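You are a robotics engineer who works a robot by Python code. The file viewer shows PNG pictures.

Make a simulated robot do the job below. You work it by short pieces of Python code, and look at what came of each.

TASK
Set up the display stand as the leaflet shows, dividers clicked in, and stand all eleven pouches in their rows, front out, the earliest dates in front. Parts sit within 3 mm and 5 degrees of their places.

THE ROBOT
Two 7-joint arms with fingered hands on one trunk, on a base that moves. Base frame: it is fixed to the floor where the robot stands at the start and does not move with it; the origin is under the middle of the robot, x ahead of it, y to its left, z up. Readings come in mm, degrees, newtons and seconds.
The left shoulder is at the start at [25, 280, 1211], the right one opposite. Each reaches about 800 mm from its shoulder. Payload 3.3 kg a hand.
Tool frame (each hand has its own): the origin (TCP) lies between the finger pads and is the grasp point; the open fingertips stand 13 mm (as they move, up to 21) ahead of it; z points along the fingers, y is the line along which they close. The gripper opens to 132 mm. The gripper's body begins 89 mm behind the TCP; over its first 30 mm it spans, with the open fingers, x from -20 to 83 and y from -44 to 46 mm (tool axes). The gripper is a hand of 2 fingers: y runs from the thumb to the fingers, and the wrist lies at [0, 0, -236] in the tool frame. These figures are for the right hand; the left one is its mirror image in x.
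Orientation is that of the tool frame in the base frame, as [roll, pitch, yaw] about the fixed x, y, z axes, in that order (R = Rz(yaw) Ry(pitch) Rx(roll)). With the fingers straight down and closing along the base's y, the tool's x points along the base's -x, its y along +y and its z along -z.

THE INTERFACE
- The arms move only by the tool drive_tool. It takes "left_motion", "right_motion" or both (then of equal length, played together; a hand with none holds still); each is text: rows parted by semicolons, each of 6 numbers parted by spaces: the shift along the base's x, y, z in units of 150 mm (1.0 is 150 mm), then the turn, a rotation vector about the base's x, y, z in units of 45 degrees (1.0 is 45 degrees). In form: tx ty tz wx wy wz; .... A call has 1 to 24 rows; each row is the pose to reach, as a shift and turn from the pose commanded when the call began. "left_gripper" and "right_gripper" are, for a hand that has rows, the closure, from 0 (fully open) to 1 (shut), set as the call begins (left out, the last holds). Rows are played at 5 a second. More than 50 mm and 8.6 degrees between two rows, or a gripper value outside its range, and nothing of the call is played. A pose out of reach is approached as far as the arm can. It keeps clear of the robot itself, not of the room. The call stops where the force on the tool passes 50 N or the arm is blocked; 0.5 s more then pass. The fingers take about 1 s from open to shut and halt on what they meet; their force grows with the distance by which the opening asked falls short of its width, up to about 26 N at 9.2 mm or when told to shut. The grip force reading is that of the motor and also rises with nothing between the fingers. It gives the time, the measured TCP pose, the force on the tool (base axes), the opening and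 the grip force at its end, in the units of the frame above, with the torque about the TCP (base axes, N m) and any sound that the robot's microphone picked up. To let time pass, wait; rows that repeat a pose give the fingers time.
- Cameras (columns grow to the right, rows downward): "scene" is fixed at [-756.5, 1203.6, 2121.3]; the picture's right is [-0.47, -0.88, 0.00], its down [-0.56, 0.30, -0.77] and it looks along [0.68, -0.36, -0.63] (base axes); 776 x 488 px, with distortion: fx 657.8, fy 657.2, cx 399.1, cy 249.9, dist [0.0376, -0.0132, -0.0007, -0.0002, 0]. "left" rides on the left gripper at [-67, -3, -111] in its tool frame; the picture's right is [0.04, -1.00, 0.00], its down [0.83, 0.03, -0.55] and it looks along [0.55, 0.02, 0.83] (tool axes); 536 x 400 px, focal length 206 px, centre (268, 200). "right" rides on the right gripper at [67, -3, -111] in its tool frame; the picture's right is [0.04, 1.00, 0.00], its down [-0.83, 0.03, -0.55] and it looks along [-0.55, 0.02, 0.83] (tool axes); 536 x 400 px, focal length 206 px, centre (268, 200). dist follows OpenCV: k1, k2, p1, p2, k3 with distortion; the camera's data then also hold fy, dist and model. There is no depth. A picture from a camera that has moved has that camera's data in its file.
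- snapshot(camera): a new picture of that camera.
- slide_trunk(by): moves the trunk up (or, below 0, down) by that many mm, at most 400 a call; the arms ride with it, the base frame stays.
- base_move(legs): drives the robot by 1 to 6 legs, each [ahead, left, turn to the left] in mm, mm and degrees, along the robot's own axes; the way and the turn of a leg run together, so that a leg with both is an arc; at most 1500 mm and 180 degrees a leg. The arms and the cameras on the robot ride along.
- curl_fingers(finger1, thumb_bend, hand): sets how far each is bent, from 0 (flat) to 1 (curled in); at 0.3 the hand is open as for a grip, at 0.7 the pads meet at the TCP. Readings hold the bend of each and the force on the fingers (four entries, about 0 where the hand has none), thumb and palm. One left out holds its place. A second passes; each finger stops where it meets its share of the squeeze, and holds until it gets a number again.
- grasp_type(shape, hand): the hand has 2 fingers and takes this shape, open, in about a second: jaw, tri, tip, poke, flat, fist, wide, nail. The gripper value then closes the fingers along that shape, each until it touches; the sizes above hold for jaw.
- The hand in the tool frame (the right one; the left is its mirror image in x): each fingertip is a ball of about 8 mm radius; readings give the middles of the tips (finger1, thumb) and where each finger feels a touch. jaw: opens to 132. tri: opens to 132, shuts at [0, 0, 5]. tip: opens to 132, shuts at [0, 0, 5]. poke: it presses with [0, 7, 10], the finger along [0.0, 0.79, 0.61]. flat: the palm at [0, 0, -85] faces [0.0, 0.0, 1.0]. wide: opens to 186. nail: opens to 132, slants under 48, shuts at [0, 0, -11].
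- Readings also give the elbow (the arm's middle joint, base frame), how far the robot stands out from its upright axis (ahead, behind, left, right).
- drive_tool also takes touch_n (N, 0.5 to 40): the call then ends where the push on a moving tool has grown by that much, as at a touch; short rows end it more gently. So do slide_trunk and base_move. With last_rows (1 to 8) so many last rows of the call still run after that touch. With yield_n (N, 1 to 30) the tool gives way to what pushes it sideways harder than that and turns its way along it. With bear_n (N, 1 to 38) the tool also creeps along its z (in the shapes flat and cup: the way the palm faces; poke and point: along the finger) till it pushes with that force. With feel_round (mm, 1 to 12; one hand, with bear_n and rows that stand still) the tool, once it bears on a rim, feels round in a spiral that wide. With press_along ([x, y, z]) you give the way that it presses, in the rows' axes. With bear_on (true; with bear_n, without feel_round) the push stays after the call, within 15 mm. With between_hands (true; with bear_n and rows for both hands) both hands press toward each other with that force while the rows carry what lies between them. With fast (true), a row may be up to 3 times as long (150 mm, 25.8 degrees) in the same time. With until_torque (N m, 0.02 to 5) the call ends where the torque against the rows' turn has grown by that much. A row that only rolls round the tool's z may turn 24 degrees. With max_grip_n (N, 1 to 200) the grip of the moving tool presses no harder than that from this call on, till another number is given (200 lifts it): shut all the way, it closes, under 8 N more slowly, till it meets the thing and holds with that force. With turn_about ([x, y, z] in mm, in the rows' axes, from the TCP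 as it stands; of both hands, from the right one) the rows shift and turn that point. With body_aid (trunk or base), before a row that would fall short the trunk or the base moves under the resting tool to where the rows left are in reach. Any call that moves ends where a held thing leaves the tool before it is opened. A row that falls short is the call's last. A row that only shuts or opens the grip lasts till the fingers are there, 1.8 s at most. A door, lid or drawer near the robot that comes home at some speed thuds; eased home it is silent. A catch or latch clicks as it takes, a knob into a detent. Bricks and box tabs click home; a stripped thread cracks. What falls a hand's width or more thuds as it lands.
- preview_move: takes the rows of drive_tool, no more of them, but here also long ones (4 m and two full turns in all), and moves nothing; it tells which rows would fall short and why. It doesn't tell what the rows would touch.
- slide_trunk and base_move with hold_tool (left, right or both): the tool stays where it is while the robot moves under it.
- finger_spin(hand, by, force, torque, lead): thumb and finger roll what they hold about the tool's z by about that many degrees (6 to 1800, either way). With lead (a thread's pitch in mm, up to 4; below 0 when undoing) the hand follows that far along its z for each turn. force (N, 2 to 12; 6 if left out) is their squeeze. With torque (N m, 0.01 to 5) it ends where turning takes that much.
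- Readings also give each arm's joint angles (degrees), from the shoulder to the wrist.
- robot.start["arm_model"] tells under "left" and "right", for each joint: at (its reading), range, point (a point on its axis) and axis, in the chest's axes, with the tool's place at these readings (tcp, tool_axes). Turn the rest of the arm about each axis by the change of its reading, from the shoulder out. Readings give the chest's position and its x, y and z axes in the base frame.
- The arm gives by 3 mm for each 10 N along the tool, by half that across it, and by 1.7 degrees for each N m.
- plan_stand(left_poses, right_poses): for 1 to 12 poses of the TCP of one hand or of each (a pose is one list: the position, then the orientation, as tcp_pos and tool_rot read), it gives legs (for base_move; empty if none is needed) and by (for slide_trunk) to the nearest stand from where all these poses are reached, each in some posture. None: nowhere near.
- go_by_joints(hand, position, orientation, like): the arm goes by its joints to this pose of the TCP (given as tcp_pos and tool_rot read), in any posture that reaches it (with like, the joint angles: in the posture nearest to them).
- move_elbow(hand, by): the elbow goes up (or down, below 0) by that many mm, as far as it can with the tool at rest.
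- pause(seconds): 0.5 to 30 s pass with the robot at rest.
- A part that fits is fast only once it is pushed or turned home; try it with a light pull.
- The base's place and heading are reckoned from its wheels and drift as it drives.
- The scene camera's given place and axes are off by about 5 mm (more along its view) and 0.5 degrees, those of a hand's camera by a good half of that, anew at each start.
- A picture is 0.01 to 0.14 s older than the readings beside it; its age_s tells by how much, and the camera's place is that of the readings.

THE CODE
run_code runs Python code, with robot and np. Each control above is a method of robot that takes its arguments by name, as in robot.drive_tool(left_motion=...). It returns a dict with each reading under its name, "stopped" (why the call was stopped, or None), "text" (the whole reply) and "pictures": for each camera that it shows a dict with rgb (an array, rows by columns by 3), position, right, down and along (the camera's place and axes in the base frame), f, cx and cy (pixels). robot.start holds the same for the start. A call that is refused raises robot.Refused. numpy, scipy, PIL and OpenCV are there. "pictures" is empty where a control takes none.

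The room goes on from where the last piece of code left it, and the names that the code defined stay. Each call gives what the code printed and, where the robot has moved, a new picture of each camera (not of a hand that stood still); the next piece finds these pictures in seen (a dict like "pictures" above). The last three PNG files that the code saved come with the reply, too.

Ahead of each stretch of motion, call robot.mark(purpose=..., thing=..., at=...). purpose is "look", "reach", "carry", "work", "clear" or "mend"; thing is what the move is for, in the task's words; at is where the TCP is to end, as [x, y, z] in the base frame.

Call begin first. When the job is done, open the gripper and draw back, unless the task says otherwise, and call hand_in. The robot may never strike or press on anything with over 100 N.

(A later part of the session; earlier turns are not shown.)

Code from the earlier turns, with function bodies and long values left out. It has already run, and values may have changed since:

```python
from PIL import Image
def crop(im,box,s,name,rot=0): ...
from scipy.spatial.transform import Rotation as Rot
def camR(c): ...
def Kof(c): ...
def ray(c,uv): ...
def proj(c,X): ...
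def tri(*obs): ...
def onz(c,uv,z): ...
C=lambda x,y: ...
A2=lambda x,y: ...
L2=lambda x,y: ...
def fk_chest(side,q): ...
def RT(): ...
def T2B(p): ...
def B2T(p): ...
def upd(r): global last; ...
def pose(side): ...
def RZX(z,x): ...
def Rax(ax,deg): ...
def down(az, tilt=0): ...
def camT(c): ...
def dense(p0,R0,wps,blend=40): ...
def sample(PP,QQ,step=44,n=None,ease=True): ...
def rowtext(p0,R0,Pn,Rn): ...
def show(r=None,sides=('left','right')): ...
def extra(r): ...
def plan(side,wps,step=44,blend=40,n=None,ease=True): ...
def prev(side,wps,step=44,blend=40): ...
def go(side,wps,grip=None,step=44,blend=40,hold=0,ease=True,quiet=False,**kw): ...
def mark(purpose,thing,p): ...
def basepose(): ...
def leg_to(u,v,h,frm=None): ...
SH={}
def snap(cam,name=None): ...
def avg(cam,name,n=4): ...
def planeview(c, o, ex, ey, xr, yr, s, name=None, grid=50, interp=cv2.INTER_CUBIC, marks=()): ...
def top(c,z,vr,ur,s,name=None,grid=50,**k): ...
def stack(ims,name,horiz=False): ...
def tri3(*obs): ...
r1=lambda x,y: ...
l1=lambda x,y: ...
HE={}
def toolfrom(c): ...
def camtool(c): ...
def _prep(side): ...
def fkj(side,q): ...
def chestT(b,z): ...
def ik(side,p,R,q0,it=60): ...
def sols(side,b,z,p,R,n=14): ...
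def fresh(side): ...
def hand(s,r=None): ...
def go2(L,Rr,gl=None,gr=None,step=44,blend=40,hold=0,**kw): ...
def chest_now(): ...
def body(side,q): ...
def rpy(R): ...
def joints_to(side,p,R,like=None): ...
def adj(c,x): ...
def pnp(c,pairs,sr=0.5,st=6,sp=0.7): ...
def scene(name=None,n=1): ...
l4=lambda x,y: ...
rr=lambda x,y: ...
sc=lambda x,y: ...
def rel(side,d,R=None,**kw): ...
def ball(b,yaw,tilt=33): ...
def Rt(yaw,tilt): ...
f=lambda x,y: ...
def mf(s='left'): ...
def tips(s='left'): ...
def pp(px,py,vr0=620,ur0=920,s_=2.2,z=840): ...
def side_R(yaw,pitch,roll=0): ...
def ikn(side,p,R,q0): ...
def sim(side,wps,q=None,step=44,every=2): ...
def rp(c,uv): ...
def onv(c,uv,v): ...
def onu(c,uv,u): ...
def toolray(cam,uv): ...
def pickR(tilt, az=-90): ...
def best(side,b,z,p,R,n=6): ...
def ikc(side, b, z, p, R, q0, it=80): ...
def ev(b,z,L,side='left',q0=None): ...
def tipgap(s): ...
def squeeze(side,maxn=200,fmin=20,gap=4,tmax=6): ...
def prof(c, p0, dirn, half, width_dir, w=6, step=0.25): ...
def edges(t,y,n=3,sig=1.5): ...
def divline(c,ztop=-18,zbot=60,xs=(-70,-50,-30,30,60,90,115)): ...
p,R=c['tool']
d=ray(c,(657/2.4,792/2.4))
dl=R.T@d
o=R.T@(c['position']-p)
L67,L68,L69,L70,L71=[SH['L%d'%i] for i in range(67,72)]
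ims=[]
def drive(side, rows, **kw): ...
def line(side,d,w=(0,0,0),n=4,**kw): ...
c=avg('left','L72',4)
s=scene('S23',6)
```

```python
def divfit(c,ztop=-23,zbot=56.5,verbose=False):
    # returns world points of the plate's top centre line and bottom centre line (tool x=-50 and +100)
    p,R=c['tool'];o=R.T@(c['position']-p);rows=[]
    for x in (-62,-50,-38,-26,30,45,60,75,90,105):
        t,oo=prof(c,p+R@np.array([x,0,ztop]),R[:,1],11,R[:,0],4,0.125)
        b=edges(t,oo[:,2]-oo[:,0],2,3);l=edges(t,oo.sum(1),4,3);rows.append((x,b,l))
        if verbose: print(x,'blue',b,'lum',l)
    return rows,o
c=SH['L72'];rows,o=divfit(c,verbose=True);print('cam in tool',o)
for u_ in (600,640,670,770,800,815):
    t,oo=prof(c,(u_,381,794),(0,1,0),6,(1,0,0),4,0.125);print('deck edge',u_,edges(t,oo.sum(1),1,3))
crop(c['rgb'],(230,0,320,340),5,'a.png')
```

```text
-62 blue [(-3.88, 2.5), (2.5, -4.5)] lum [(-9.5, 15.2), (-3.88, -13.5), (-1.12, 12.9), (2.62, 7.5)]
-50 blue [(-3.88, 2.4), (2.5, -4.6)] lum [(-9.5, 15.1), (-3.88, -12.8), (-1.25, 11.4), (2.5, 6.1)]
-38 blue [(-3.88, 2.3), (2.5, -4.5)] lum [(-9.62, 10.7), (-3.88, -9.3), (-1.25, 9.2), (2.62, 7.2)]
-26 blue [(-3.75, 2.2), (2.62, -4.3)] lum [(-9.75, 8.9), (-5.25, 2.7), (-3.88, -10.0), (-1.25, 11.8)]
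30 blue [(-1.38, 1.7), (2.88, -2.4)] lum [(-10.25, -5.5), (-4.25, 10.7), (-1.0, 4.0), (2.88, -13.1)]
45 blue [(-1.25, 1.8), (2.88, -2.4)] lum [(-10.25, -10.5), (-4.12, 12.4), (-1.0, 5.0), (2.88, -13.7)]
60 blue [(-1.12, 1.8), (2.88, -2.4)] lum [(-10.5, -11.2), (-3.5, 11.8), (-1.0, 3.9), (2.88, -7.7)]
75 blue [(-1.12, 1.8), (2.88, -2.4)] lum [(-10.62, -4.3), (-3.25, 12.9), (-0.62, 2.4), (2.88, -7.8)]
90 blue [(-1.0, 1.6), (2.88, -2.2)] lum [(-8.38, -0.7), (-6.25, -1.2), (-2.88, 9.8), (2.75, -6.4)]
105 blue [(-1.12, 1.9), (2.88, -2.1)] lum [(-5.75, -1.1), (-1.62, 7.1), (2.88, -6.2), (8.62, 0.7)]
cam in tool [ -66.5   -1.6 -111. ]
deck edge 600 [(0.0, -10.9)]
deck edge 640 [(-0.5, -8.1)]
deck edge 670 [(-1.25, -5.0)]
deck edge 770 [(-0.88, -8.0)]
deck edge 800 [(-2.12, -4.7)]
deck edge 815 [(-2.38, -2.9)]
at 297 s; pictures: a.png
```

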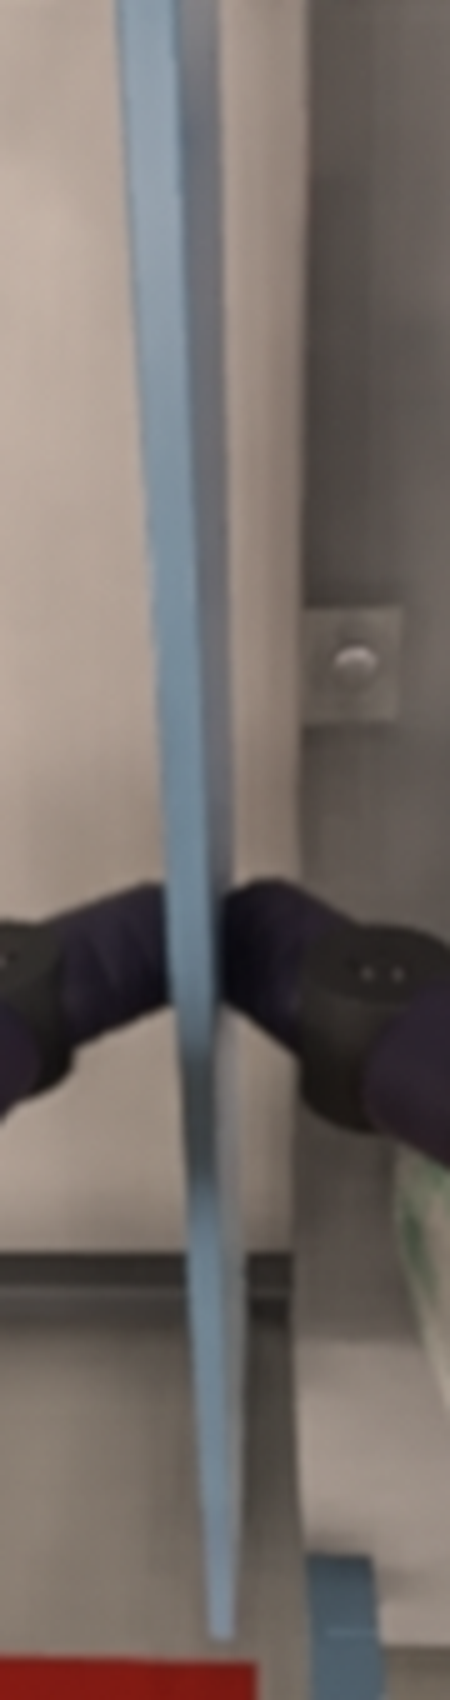

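```python
rows=[((-1.8,0,-3-2*i),(0,0,0.2)) for i in range(12)]
r=drive('left',rows,touch_n=4)
c=avg('left','L73',2);s=scene('S24',6)
planeview(s,(0,367,0),(1,0,0),(0,0,1),(860,480),(920,770),4,'a.png',10)
```

```text
>> left joints allow a turn about the tool's z of: [220.0, -120.0]
  >> heard: snap
  >> stopped in row 11 (left hand): the force on the tool changed by as much as was asked; the commanded pose now lies on the row's line, as far along as the tool got
t 300.1 stopped: stopped in row 11 (left hand): the force on the tool changed by as much as was asked; the commanded pose now lies on the row's line, as far along as the tool got {'heard': 'snap'}
left p [682.9 364.8 854.5] z [-0.002, -0.049, -0.999] x [1.0, -0.003, -0.002] F [ 0.5  1.3 -3.2] M [0.01, -0.0, -0.04] w 2.6 gf 25.7 
   q [80.3, 98.3, -125.7, 123.6, -46.4, -20.4, 53.2] elbow [ 632.4  529.7 1287.3]
at 300 s; pictures: scene, left, a.png
```

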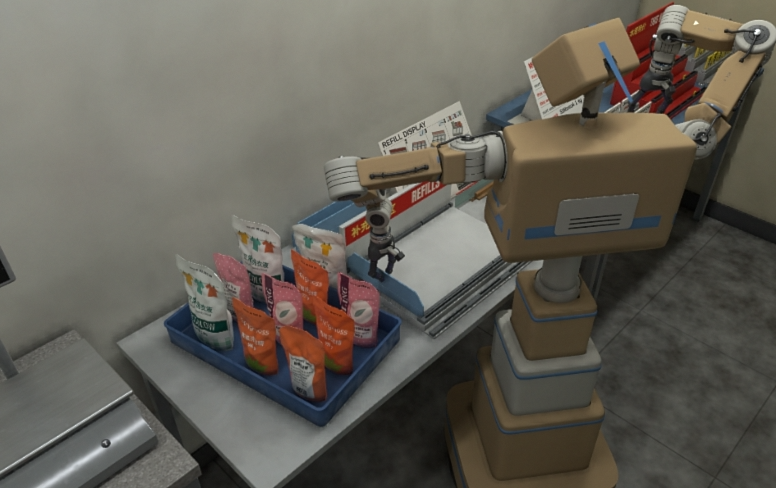

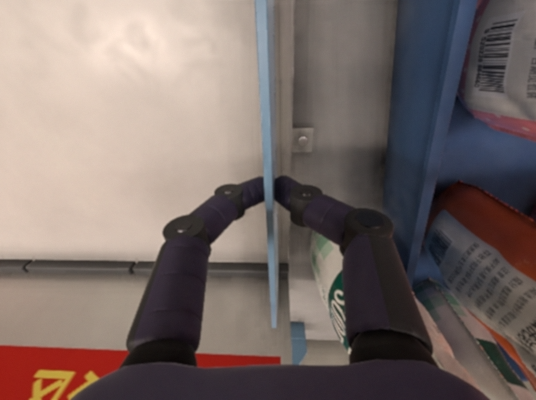

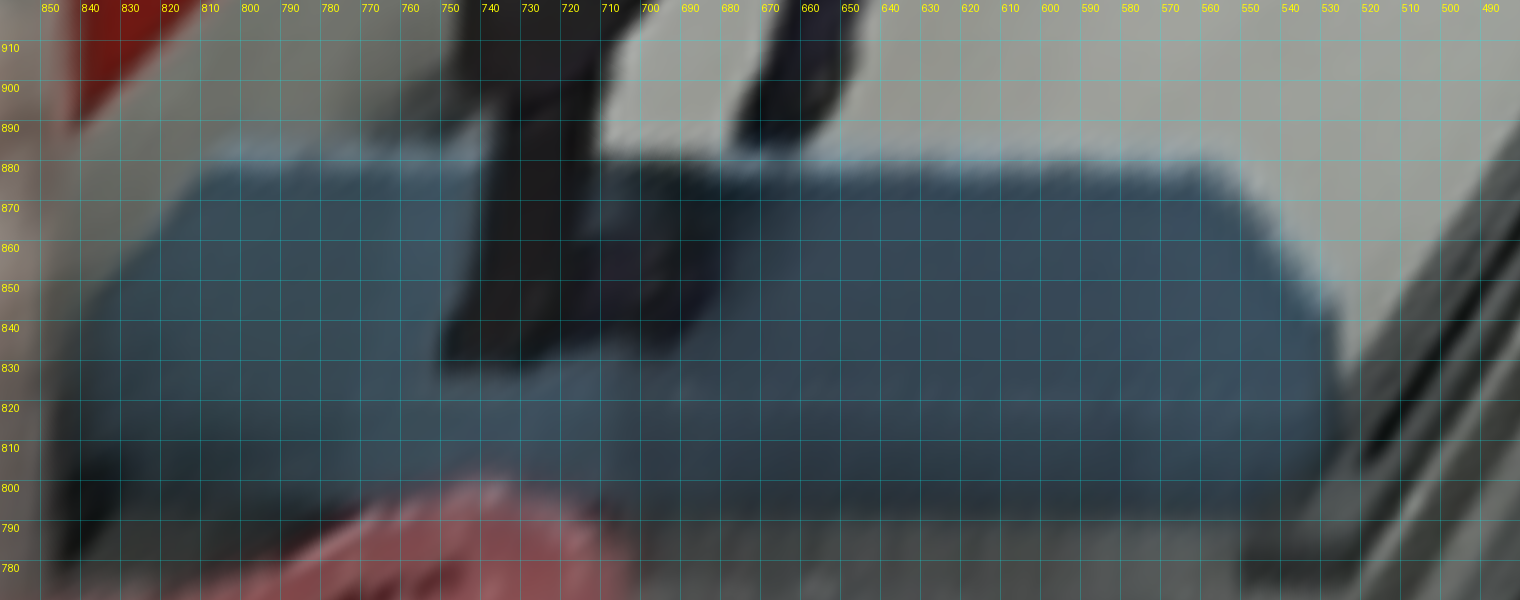

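```python
r=drive('left',[((0,0,-1.3*(i+1)),(0,0,0)) for i in range(6)]+[((0,0,-7.8),(0,0,0))]*2)
print('press',mf())
r=drive('left',[((0,0,3),(0,0,0)),((0,0,6),(0,0,0)),((0,0,8.6),(0,0,0)),((0,0,8.6),(0,0,0)),((0,0,8.6),(0,0,0))])
print('pull',mf())
s=scene('S25',6)
planeview(s,(0,367,0),(1,0,0),(0,0,1),(860,480),(920,770),4,'a.png',10)
```

```text
>> left joints allow a turn about the tool's z of: [220.0, -120.0]
t 301.8 stopped: None {}
left p [684.1 363.9 852.5] z [-0.0, -0.049, -0.999] x [1.0, -0.002, -0.0] F [-0.1  2.3 18. ] M [-0.03, 0.04, 0.01] w 3.6 gf 25.9 
   q [79.9, 97.9, -126.1, 123.0, -45.4, -20.3, 52.8] elbow [ 631.5  526.  1286.5]
press [ 0.3  2.5 16.6]
  >> left joints allow a turn about the tool's z of: [220.0, -120.0]
t 302.9 stopped: None {}
left p [683.4 365.  854. ] z [-0.002, -0.049, -0.999] x [1.0, -0.003, -0.002] F [ 0.6 -0.5 -5.1] M [-0.02, -0.02, 0.03] w 3.3 gf 26.0 
   q [79.8, 98.3, -125.4, 123.6, -46.2, -20.3, 53.1] elbow [ 631.1  527.  1289.7]
pull [ 0.4 -0.  -4.6]
at 303 s; pictures: scene, a.png
```

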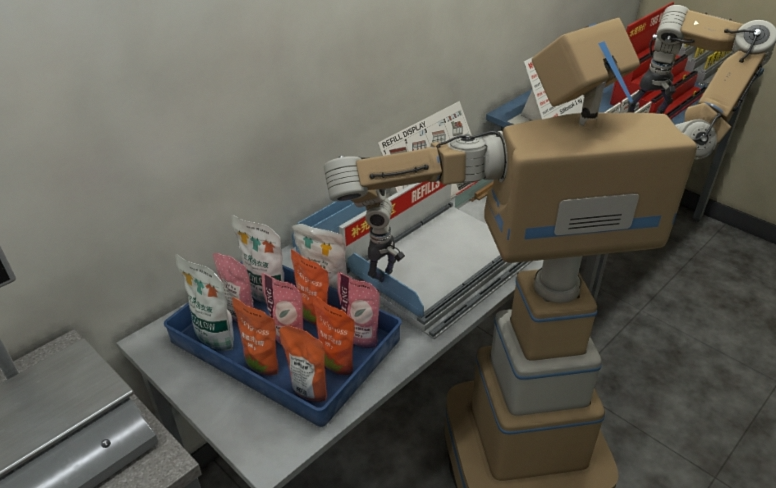

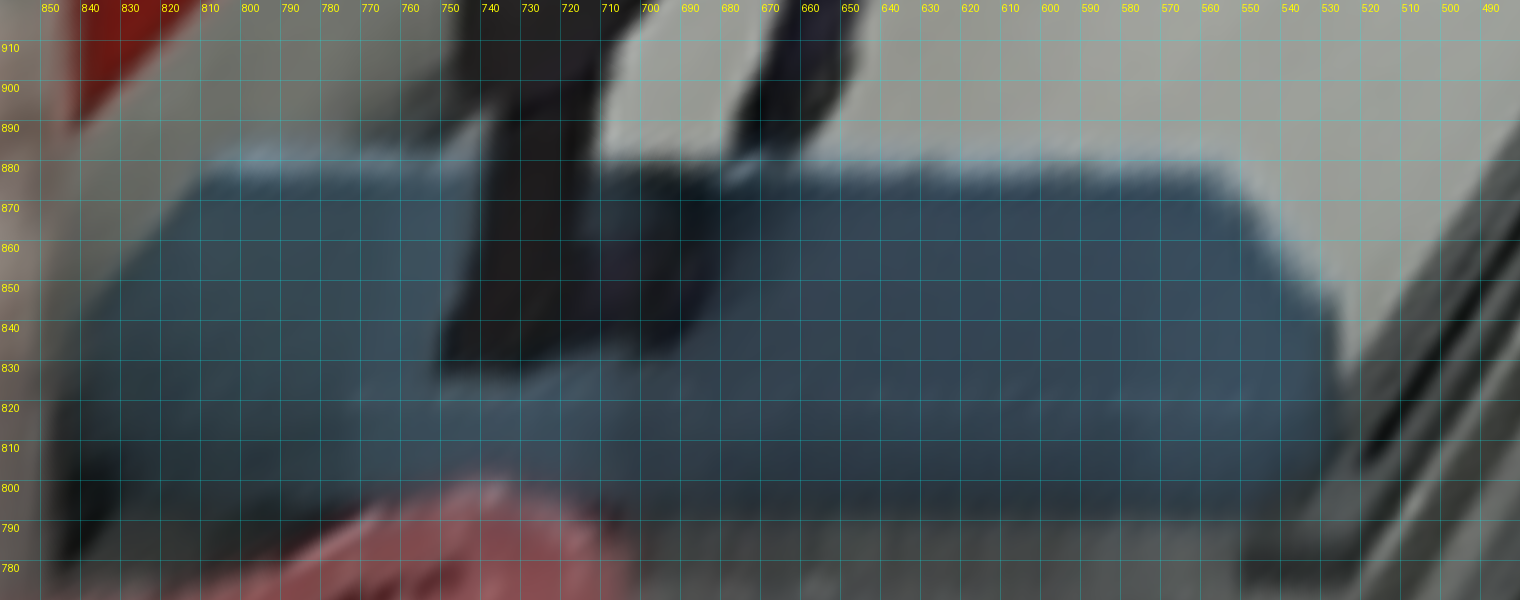

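```python
W=[((683,365,903),down(0)),((745,300,965),down(-35)),((815,235,1015),pickR(4,-75)),((907,215,1005),pickR(-3,-92.6)),((908,215,880),pickR(-8,-92.6))]
r=prev('left',W+[((906.5,215,826),pickR(-8,-92.6))],blend=25);sim('left',W,every=3)
if 'every row is in reach' in r['text']:
    mark('clear','divider',(683,365,903))
    r=upd(robot.drive_tool(left_motion='0 0 0 0 0 0',left_gripper=0.73))
    mark('reach','divider',(906.5,215,826))
    r=go('left',W,blend=25)
    c=avg('left','L74',3);crop(c['rgb'],(0,0,536,400),2,'a.png')
    top(c,848,(360,60),(960,830),4,'b.png',10)
```

```text
19 rows: every row is in reach
left fingertips at the last pose, as now bent (base frame): [[789.0, 482.0, 824.0], [803.0, 486.0, 823.0]]
0 [683. 365. 879.] [82, 100, -120, 127, -56, -20, 58] wr [ 683.  371. 1115.] el [ 626.  533. 1292.]
3 [718. 328. 938.] [89, 94, -106, 130, -77, -11, 53] wr [ 718.  328. 1174.] el [ 656.  511. 1294.]
6 [755. 290. 972.] [105, 84, -112, 125, -83, -4, 37] wr [ 753.  290. 1208.] el [ 691.  477. 1305.]
9 [792. 256. 999.] [113, 75, -117, 119, -83, 0, 18] wr [ 781.  255. 1235.] el [ 716.  443. 1328.]
12 [ 856.  226. 1011.] [112, 64, -118, 96, -80, 8, -15] wr [ 852.  227. 1247.] el [ 739.  393. 1344.]
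15 [908. 215. 926.] [94, 46, -125, 56, -68, 24, -43] wr [ 933.  215. 1161.] el [ 763.  301. 1300.]
17 [908. 215. 880.] [85, 40, -127, 43, -63, 31, -45] wr [ 941.  215. 1114.] el [ 761.  272. 1263.]
  >> left joints allow a turn about the tool's z of: [140.0, -240.0]
t 309.6 stopped: None {}
left p [909.2 215.5 880.8] z [-0.143, 0.004, -0.99] x [-0.051, -0.999, 0.003] F [-0.7 -0.7 -0.7] M [0.02, -0.03, 0.01] w 35.8 gf 0.1 
   q [86.2, 40.5, -127.8, 45.4, -62.5, 30.6, -44.4] elbow [ 761.2  277.6 1265.9]
at 310 s; pictures: scene, left, a.png, b.png
```

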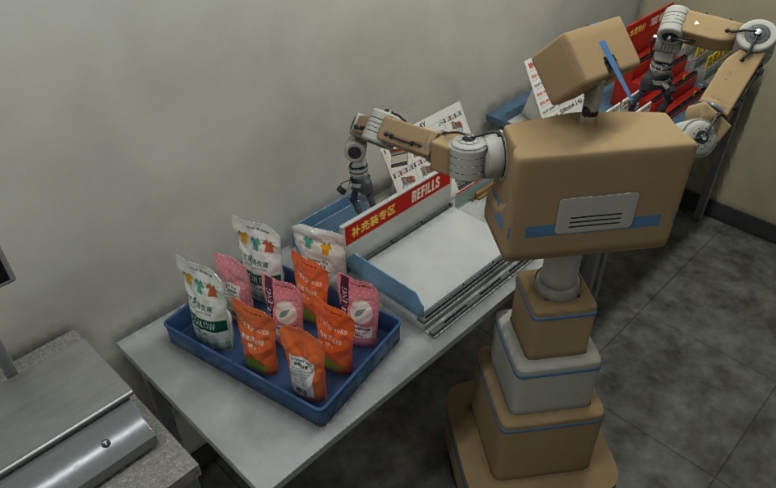

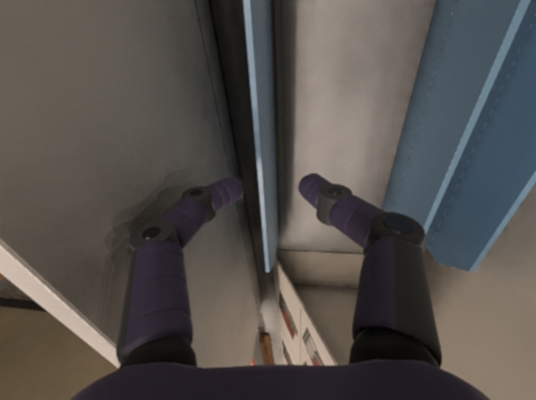

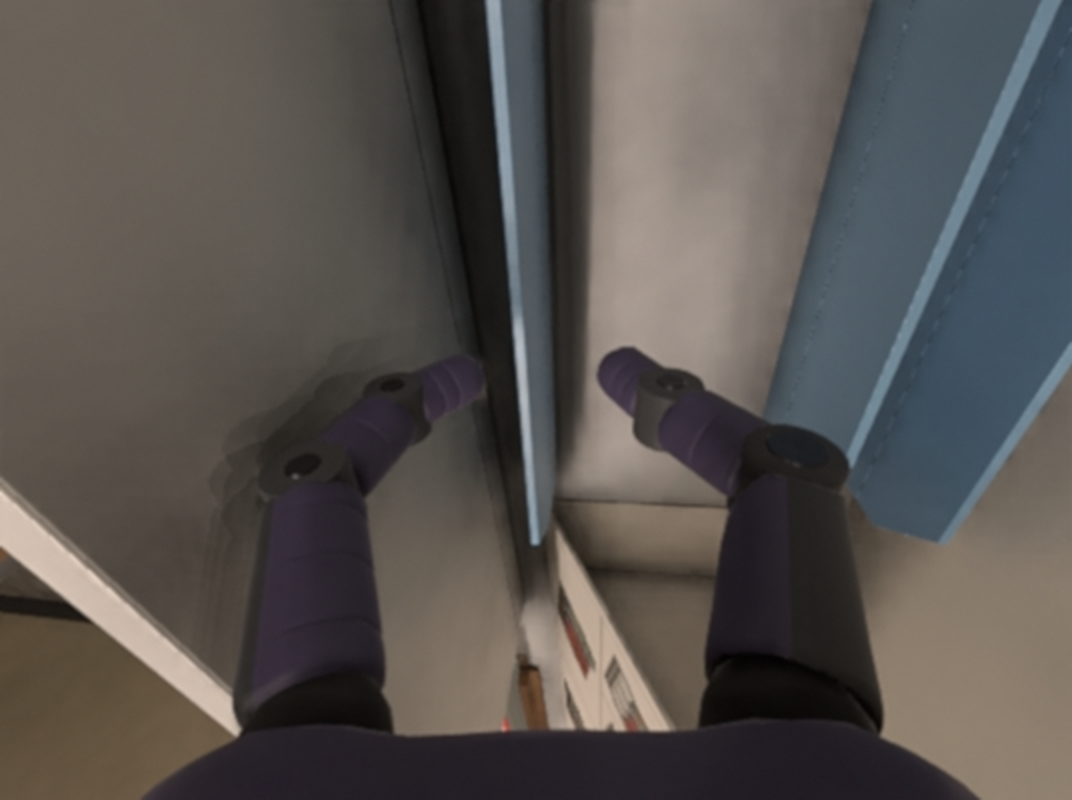

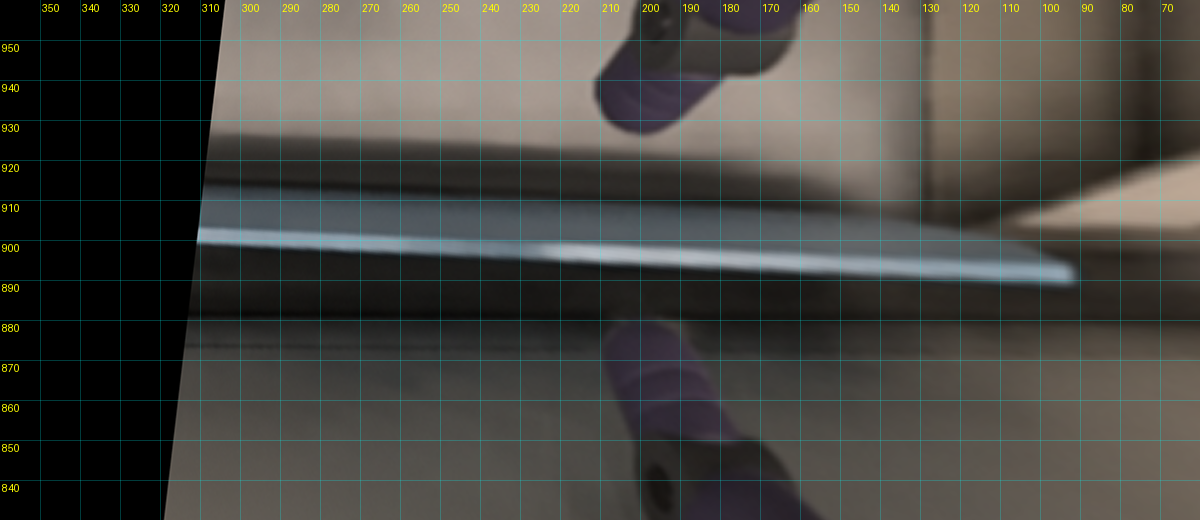

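```python
r=go('left',[((906.5,216.5,826),pickR(-8,-92.6))],step=25)
squeeze('left',gap=8)
c=avg('left','L75',2);crop(c['rgb'],(0,0,536,400),2,'a.png')
W=[((909,216,935),pickR(-7,-92.6)),((912,216,1045),pickR(4,-92.6)),((790,190,1045),pickR(5,-85)),((722,160,950),down(-60)),((680,165,895),down(-25)),((672,184,885),down(-0.5))]
r=prev('left',W,blend=30);sim('left',W,every=3)
```

```text
>> left joints allow a turn about the tool's z of: [140.0, -220.0]
t 310.6 stopped: None {}
left p [906.9 216.  825.8] z [-0.139, -0.005, -0.99] x [-0.042, -0.999, 0.01] F [-0.   0.2  0.1] M [-0.0, 0.02, 0.03] w 35.8 gf 0.1 
   q [76.0, 34.7, -130.0, 33.4, -54.3, 36.2, -43.2] elbow [ 753.9  257.7 1224.3]
  312.7 gap -1.4 gf 25.8 [0.71, 0.69] [-0.  -0.  -0.1]
[[0.2, 6.1, 3.9], [0.3, -8.5, 4.1]] [array([900.5, 216.1, 822.6]), array([914.9, 215.4, 820.4])]
21 rows: every row is in reach
left fingertips at the last pose, as now bent (base frame): [[583.0, 376.0, 882.0], [578.0, 390.0, 882.0]]
0 [908. 216. 852.] [80, 37, -128, 39, -58, 33, -44] wr [ 939.  217. 1086.] el [ 758.  263. 1244.]
3 [910. 216. 983.] [103, 52, -121, 68, -75, 17, -39] wr [ 919.  216. 1219.] el [ 759.  332. 1335.]
6 [ 828.  198. 1045.] [118, 62, -117, 109, -83, 6, -5] wr [ 809.  198. 1280.] el [ 739.  388. 1366.]
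9 [744. 170. 980.] [106, 58, -117, 125, -75, -2, 35] wr [ 737.  169. 1217.] el [ 752.  360. 1342.]
12 [705. 162. 928.] [96, 53, -119, 126, -68, -11, 62] wr [ 705.  162. 1164.] el [ 760.  338. 1311.]
15 [680. 167. 896.] [89, 52, -120, 127, -65, -19, 86] wr [ 680.  167. 1132.] el [ 761.  329. 1287.]
18 [673. 182. 886.] [87, 54, -120, 129, -64, -22, 105] wr [ 673.  182. 1122.] el [ 758.  342. 1279.]
19 [672. 184. 885.] [86, 54, -120, 129, -64, -22, 107] wr [ 672.  184. 1121.] el [ 758.  344. 1278.]
at 313 s; pictures: scene, left, a.png
```

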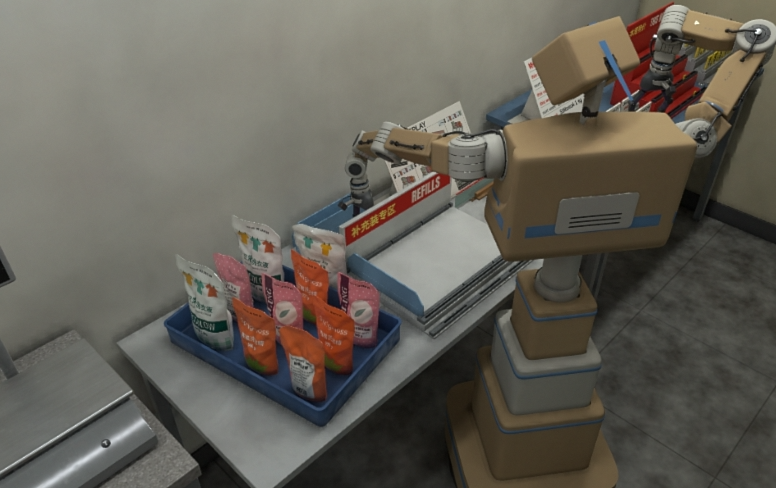

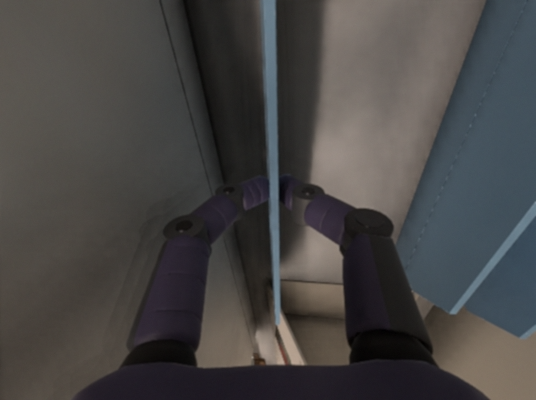

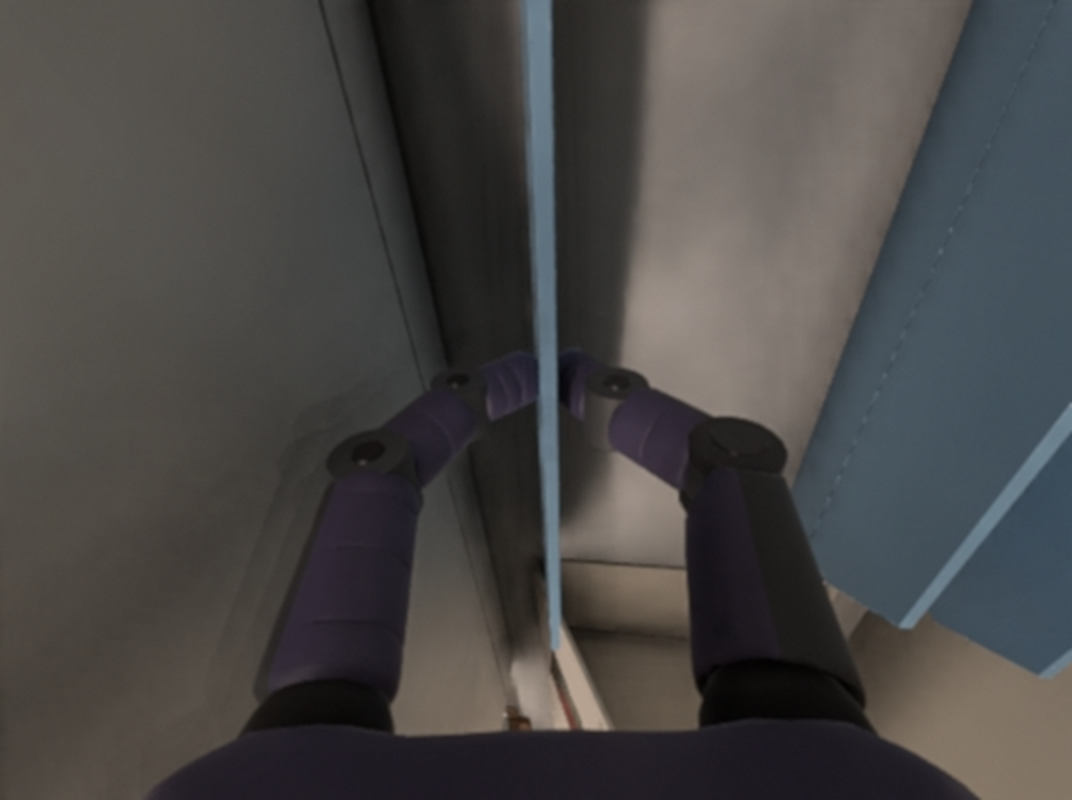

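```python
mark('carry','divider',(672,184,880))
W[-1]=((672,184,880),down(-0.5))
r=go('left',W,blend=30)
c=avg('left','L76',4);s=scene('S26',6)
rows,o=divfit(c,ztop=-22,verbose=True);print('cam in tool',o)
crop(c['rgb'],(0,0,536,400),2.4,'a.png')
top(c,806,(400,0),(850,800),3.5,'b.png',10)
```

```text
>> left joints allow a turn about the tool's z of: [280.0, -60.0]
t 318.0 stopped: None {}
left p [670.6 183.8 880.4] z [0.0, 0.003, -1.0] x [1.0, -0.01, 0.0] F [-0.6 -0.2  0.1] M [-0.02, -0.04, 0.01] w 1.7 gf 26.3 
   q [88.7, 53.2, -123.1, 129.7, -62.9, -22.0, 108.5] elbow [ 757.5  341.5 1278.9]
-62 blue [(-3.62, 4.9), (0.25, -4.9)] lum [(-7.5, 2.0), (-3.88, -10.3), (-2.88, 2.5), (0.38, 10.9)]
-50 blue [(-3.5, 4.8), (0.25, -4.9)] lum [(-7.62, 1.9), (-6.0, 2.0), (-3.75, -8.2), (0.25, 8.3)]
-38 blue [(-3.5, 4.8), (0.25, -4.9)] lum [(-7.5, 2.2), (-6.0, 1.6), (-3.62, -8.6), (0.38, 9.9)]
-26 blue [(-3.5, 4.4), (0.38, -4.4)] lum [(-10.12, 2.0), (-7.75, 1.9), (-3.62, -5.5), (0.5, 5.9)]
30 blue [(-3.25, 2.3), (0.62, -2.3)] lum [(-7.25, 2.2), (-4.25, 2.0), (0.25, 1.1), (1.62, -1.9)]
45 blue [(-3.38, 2.3), (1.0, -2.2)] lum [(-9.88, 0.5), (-7.12, 0.4), (-3.38, 14.4), (0.88, -14.2)]
60 blue [(-3.0, 2.6), (0.75, -2.7)] lum [(-9.75, -0.9), (-3.0, 6.9), (0.75, -6.0), (10.38, 0.5)]
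75 blue [(-3.0, 2.3), (0.75, -2.3)] lum [(-10.0, -0.8), (-3.0, 5.2), (1.12, -4.8), (4.75, -0.8)]
90 blue [(-3.0, 2.0), (0.75, -2.2)] lum [(-3.12, 7.0), (1.0, -5.3), (3.25, 1.0), (5.5, -1.0)]
105 blue [(-2.75, 1.9), (0.75, -1.9)] lum [(-5.25, -1.2), (-3.0, 6.2), (1.12, -4.6), (3.88, 1.1)]
cam in tool [ -65.9   -2.3 -111.3]
at 318 s; pictures: scene, left, a.png, b.png
```

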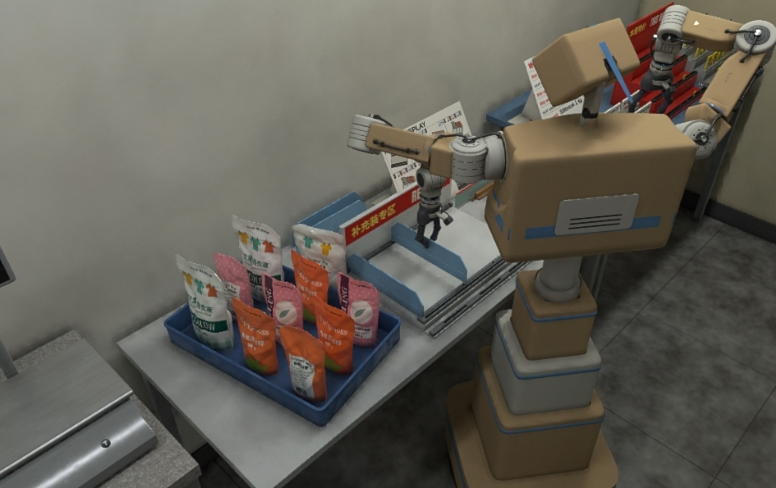

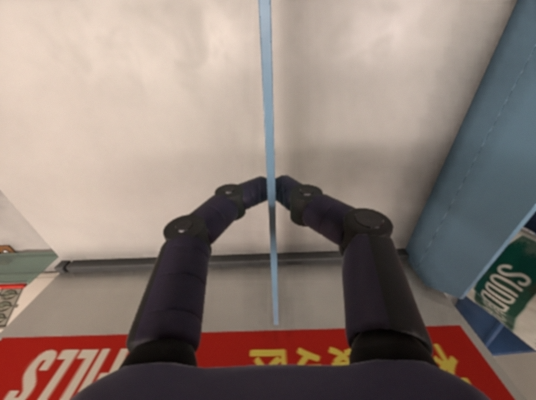

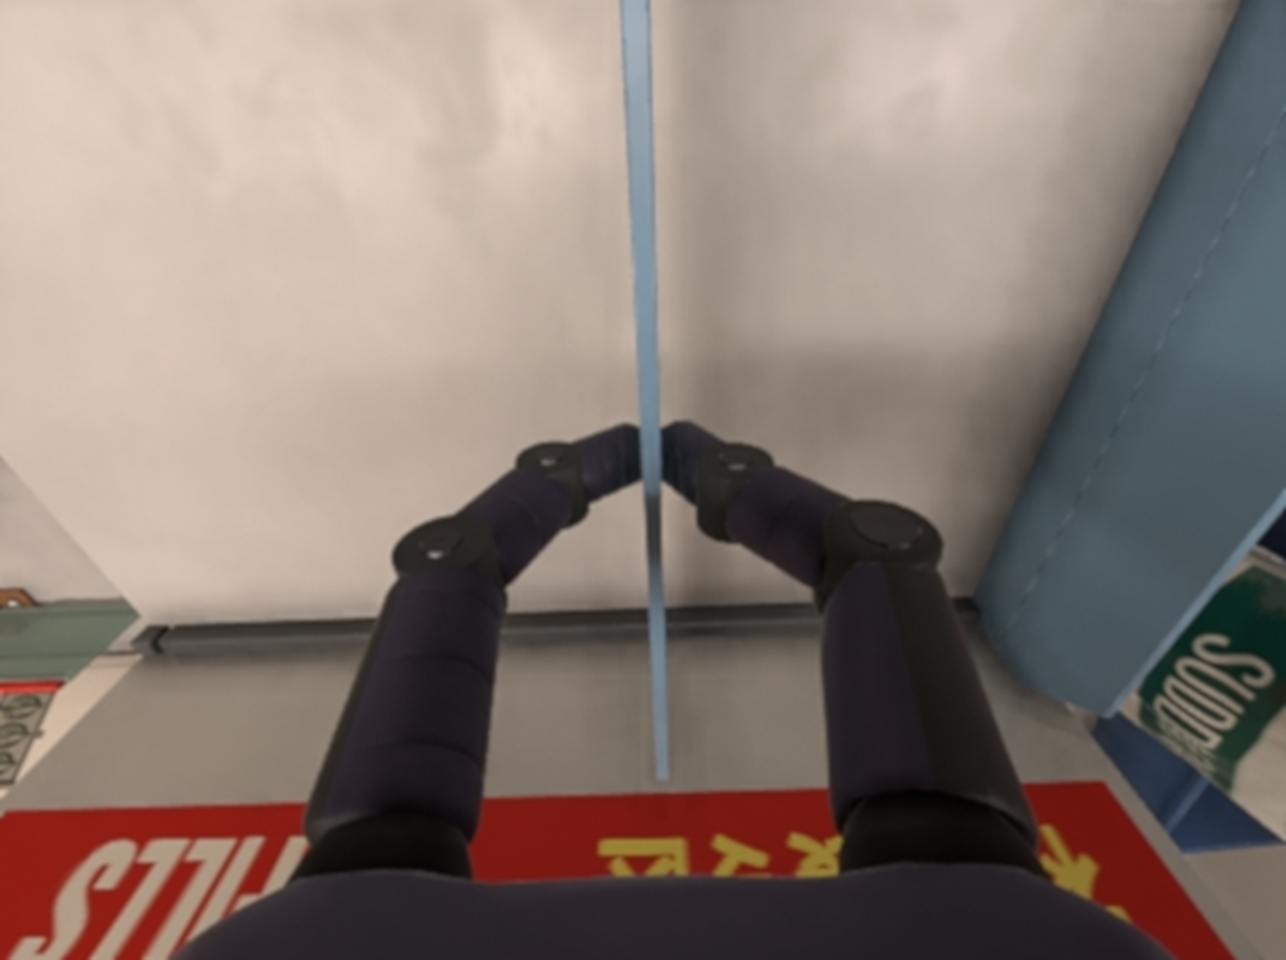

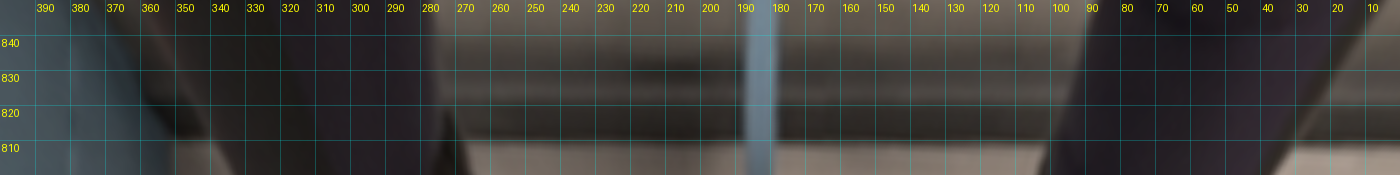

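```python
c=SH['L76']
print(onz(c,(155/2.4,645/2.4),806),onz(c,(977/2.4,613/2.4),806))
s=SH['S26']
A=planeview(s,(0,367,0),(1,0,0),(0,0,1),(860,480),(920,790),3.5,None,10)
B=planeview(s,(0,186,0),(1,0,0),(0,0,1),(860,480),(920,790),3.5,None,10)
stack([A,B],'a.png')
def ends(s,v,z):
    out=[]
    for u0 in (518,830):
        t,o=prof(s,(u0,v,z),(1,0,0),22,(0,0,1),5,0.25);out.append([(round(u0+a,1),b) for a,b in edges(t,o[:,2]-o[:,0],2,4)])
    return out
print(ends(s,367,832),ends(s,186,858))
```

```text
[ 824.  -103.9  806. ] [823.9 358.1 806. ]
[[(503.8, 0.1), (528.0, 0.8)], [(839.0, -0.4), (844.5, -0.4)]] [[(503.0, -0.1), (519.0, 0.8)], [(809.8, -0.0), (828.2, -0.5)]]
at 318 s; pictures: a.png
```

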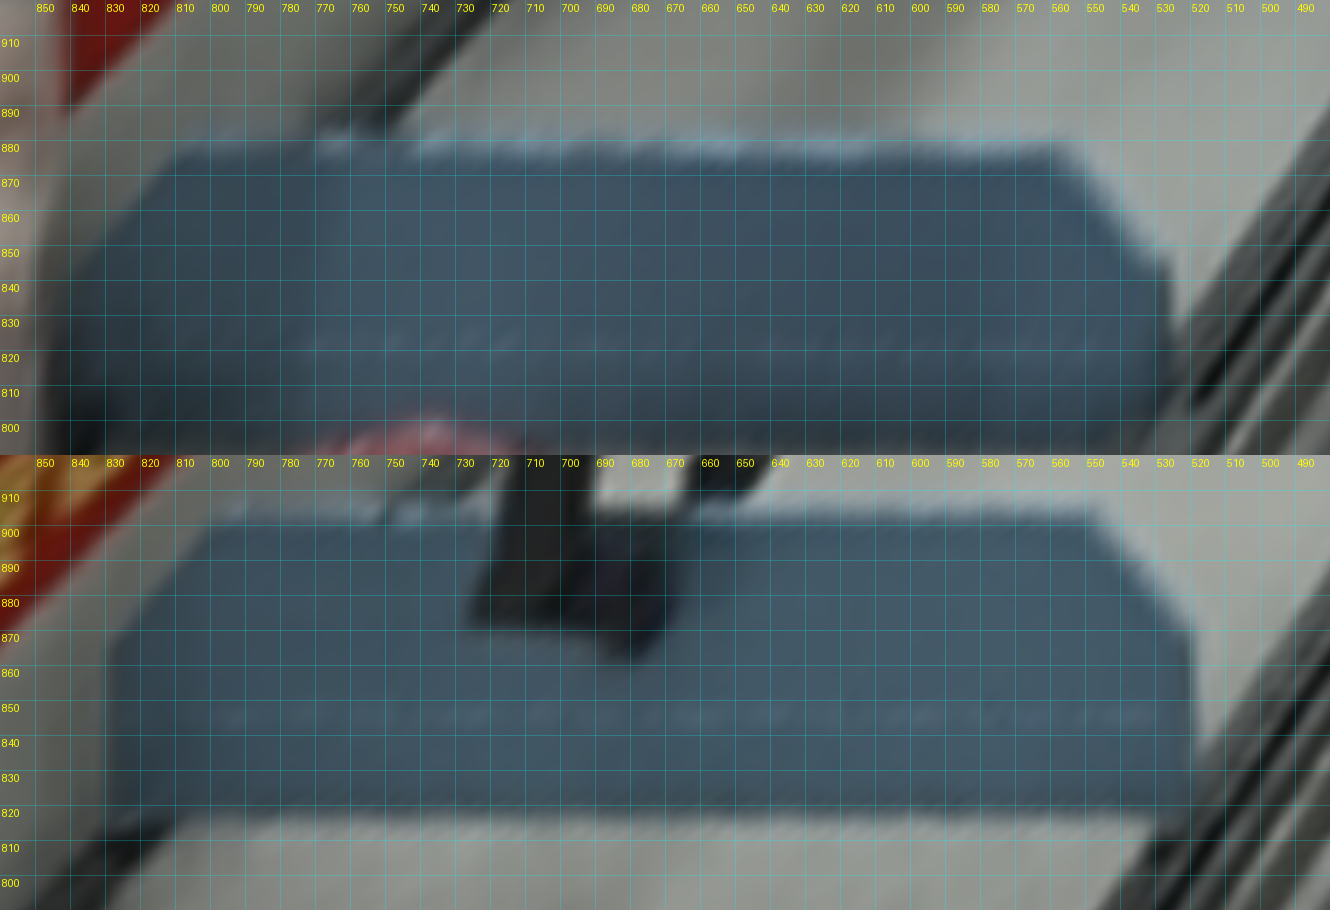

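```python
mark('work','divider',(679,183,850))
r=drive('left',[((2.5,-0.7,-4),(0,0,0.1)),((5,-1.3,-8),(0,0,0.2))]+[((5+1.2*(i+1),-1.3-0.012*i,-8),(0,0,0.2)) for i in range(12)],touch_n=2)
if r['stopped']:
    r=drive('left',[((-1.6,0,-3-2*i),(0,0,0)) for i in range(12)],touch_n=5)
s=scene('S27',6)
planeview(s,(0,185,0),(1,0,0),(0,0,1),(860,480),(920,770),3.5,'a.png',10)
```

```text
>> left joints allow a turn about the tool's z of: [280.0, -60.0]
  >> stopped in row 8 (left hand): the force on the tool changed by as much as was asked; the commanded pose now lies on the row's line, as far along as the tool got
t 320.1 stopped: stopped in row 8 (left hand): the force on the tool changed by as much as was asked; the commanded pose now lies on the row's line, as far along as the tool got {}
left p [679.1 182.1 871.7] z [-0.002, -0.002, -1.0] x [1.0, -0.003, -0.002] F [-2.5 -1.1 -0.8] M [0.03, -0.02, 0.0] w 1.7 gf 26.3 
   q [88.7, 53.2, -124.9, 126.7, -60.0, -21.7, 105.5] elbow [ 757.3  340.  1277.4]
  >> left joints allow a turn about the tool's z of: [280.0, -70.0]
  >> heard: snap
  >> stopped in row 11 (left hand): the force on the tool changed by as much as was asked; the commanded pose now lies on the row's line, as far along as the tool got
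t 322.8 stopped: stopped in row 11 (left hand): the force on the tool changed by as much as was asked; the commanded pose now lies on the row's line, as far along as the tool got {'heard': 'snap'}
left p [678.3 182.2 856.3] z [-0.002, -0.002, -1.0] x [1.0, -0.003, -0.002] F [-1.8  0.8 -1.8] M [-0.03, -0.01, -0.02] w 1.6 gf 25.9 
   q [85.4, 52.4, -125.0, 124.0, -57.6, -23.5, 103.4] elbow [ 757.6  335.9 1268.1]
at 323 s; pictures: scene, left, a.png
```

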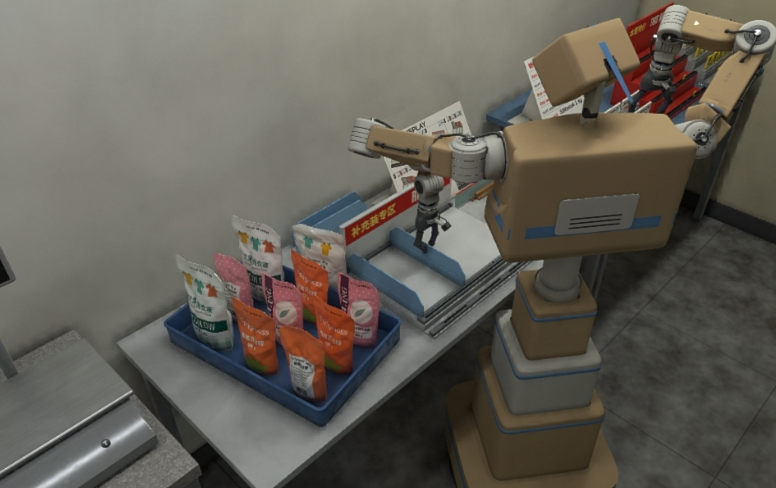

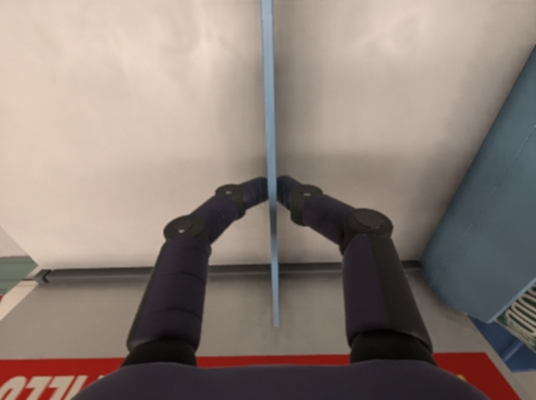

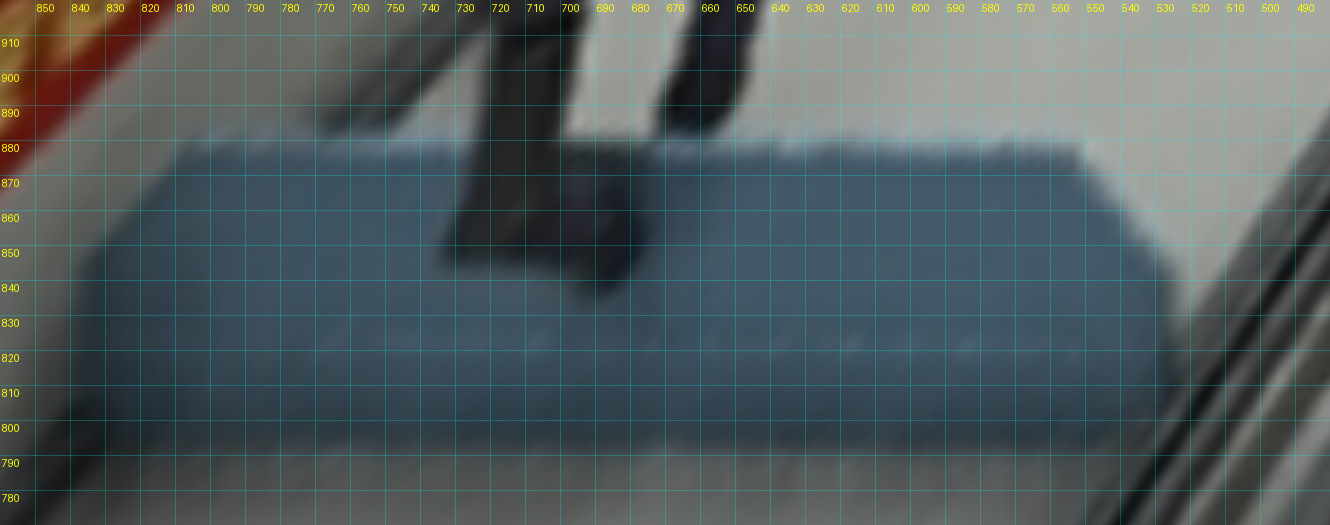

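```python
def seat(side,press=6.5,pull=1.0):
    Z=(0,0,0)
    r=drive(side,[((0,0,-press*(i+1)/4),Z) for i in range(4)]+[((0,0,-press),Z)]*1);a=mf(side).copy()
    r=drive(side,[((0,0,press/2),Z),((0,0,press+pull),Z),((0,0,press+pull),Z),((0,0,press+pull),Z)]);print('press',a,'pull',mf(side));return mf(side)
f=seat('left')
W=[((679,182,905),down(0)),((745,205,965),down(-35)),((830,240,1015),pickR(6,-75)),((960,256,1000),pickR(13,-90)),((1012,256,880),pickR(15,-90.2))]
r=prev('left',W+[((1012,256,825),pickR(15,-90.2))],blend=25);sim('left',W+[((1012,256,825),pickR(15,-90.2))],every=3)
```

```text
>> left joints allow a turn about the tool's z of: [270.0, -70.0]
t 323.8 stopped: None {}
left p [677.7 182.  855.4] z [-0.0, -0.0, -1.0] x [1.0, -0.003, 0.0] F [-2.5  4.7 16.4] M [0.03, 0.0, 0.01] w 2.4 gf 26.1 
   q [85.0, 52.2, -124.8, 123.4, -57.4, -23.3, 102.8] elbow [ 754.3  336.7 1269. ]
  >> left joints allow a turn about the tool's z of: [280.0, -70.0]
t 324.7 stopped: None {}
left p [678.1 182.7 856. ] z [-0.002, -0.002, -1.0] x [1.0, -0.003, -0.002] F [-1.5  1.1 -1.6] M [0.01, 0.05, 0.02] w 1.6 gf 25.6 
   q [85.2, 52.5, -124.7, 124.1, -57.8, -23.5, 103.3] elbow [ 756.4  337.4 1265.6]
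press [-2.5  4.7 16.4] pull [-1.4  1.1 -1.2]
20 rows: every row is in reach
left fingertips at the last pose, as now bent (base frame): [[880.0, 555.0, 820.0], [892.0, 558.0, 823.0]]
0 [679. 182. 881.] [89, 54, -124, 127, -61, -20, 106] wr [ 679.  183. 1117.] el [ 757.  341. 1282.]
3 [716. 195. 939.] [102, 61, -122, 128, -69, -9, 82] wr [ 716.  195. 1175.] el [ 747.  378. 1319.]
6 [758. 210. 973.] [110, 66, -122, 123, -74, -2, 52] wr [ 754.  209. 1209.] el [ 736.  400. 1334.]
9 [802. 229. 999.] [115, 69, -122, 117, -79, 0, 22] wr [ 785.  227. 1234.] el [ 728.  416. 1342.]
12 [ 885.  247. 1009.] [116, 68, -124, 99, -76, 0, -14] wr [ 848.  246. 1242.] el [ 730.  411. 1345.]
15 [982. 256. 949.] [102, 58, -128, 69, -57, 5, -38] wr [ 925.  256. 1178.] el [ 752.  360. 1318.]
18 [1012.  256.  840.] [77, 43, -129, 39, -38, 16, -39] wr [ 951.  256. 1068.] el [ 755.  295. 1233.]
19 [1012.  256.  825.] [74, 41, -129, 34, -36, 19, -38] wr [ 951.  256. 1053.] el [ 751.  286. 1217.]
at 325 s; pictures: scene
```

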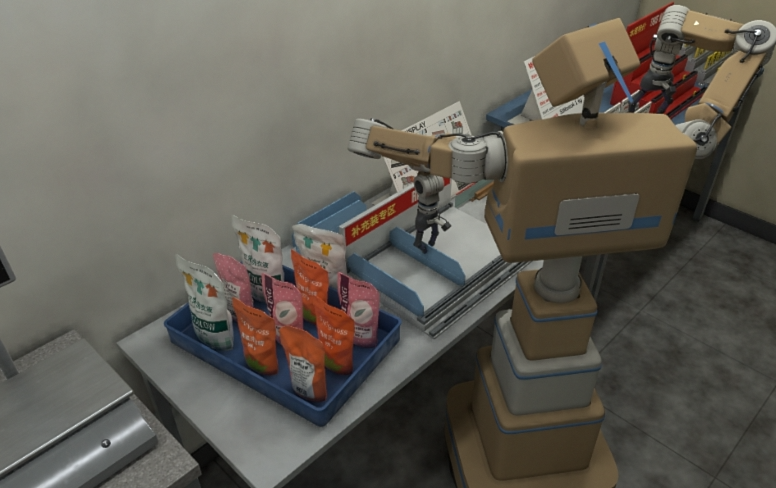

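```python
Z=(0,0,0)
r=drive('left',[((0,0,1.3),Z)]*3);f=mf('left');print(f)
if f[2]<-2.8:
    mark('clear','divider',(679,182,905))
    r=upd(robot.drive_tool(left_motion='0 0 0 0 0 0',left_gripper=0.665))
    mark('reach','divider',(1012,256,825))
    r=go('left',W,blend=25)
    c=avg('left','L77',3);crop(c['rgb'],(0,0,536,400),2,'a.png')
    top(c,848,(360,60),(1110,980),4,'b.png',10)
```

```text
>> left joints allow a turn about the tool's z of: [280.0, -70.0]
t 325.4 stopped: None {}
left p [678.2 182.7 856.4] z [-0.002, -0.002, -1.0] x [1.0, -0.003, -0.002] F [-3.  -0.1 -6.1] M [-0.03, 0.02, -0.01] w 1.3 gf 26.0 
   q [85.3, 52.5, -124.6, 124.1, -57.9, -23.4, 103.3] elbow [ 756.4  337.4 1265.6]
[-2.1  0.1 -5.4]
  >> left joints allow a turn about the tool's z of: [140.0, -360.0]
t 332.1 stopped: None {}
left p [1014.3  256.4  881.9] z [0.257, 0.002, -0.966] x [-0.003, -1.0, -0.003] F [ 1.1 -1.2  0. ] M [0.03, 0.0, 0.01] w 45.6 gf 0.1 
   q [86.2, 49.6, -126.0, 50.8, -45.6, 10.0, -41.0] elbow [ 760.7  321.2 1271.9]
at 332 s; pictures: scene, left, a.png, b.png
```

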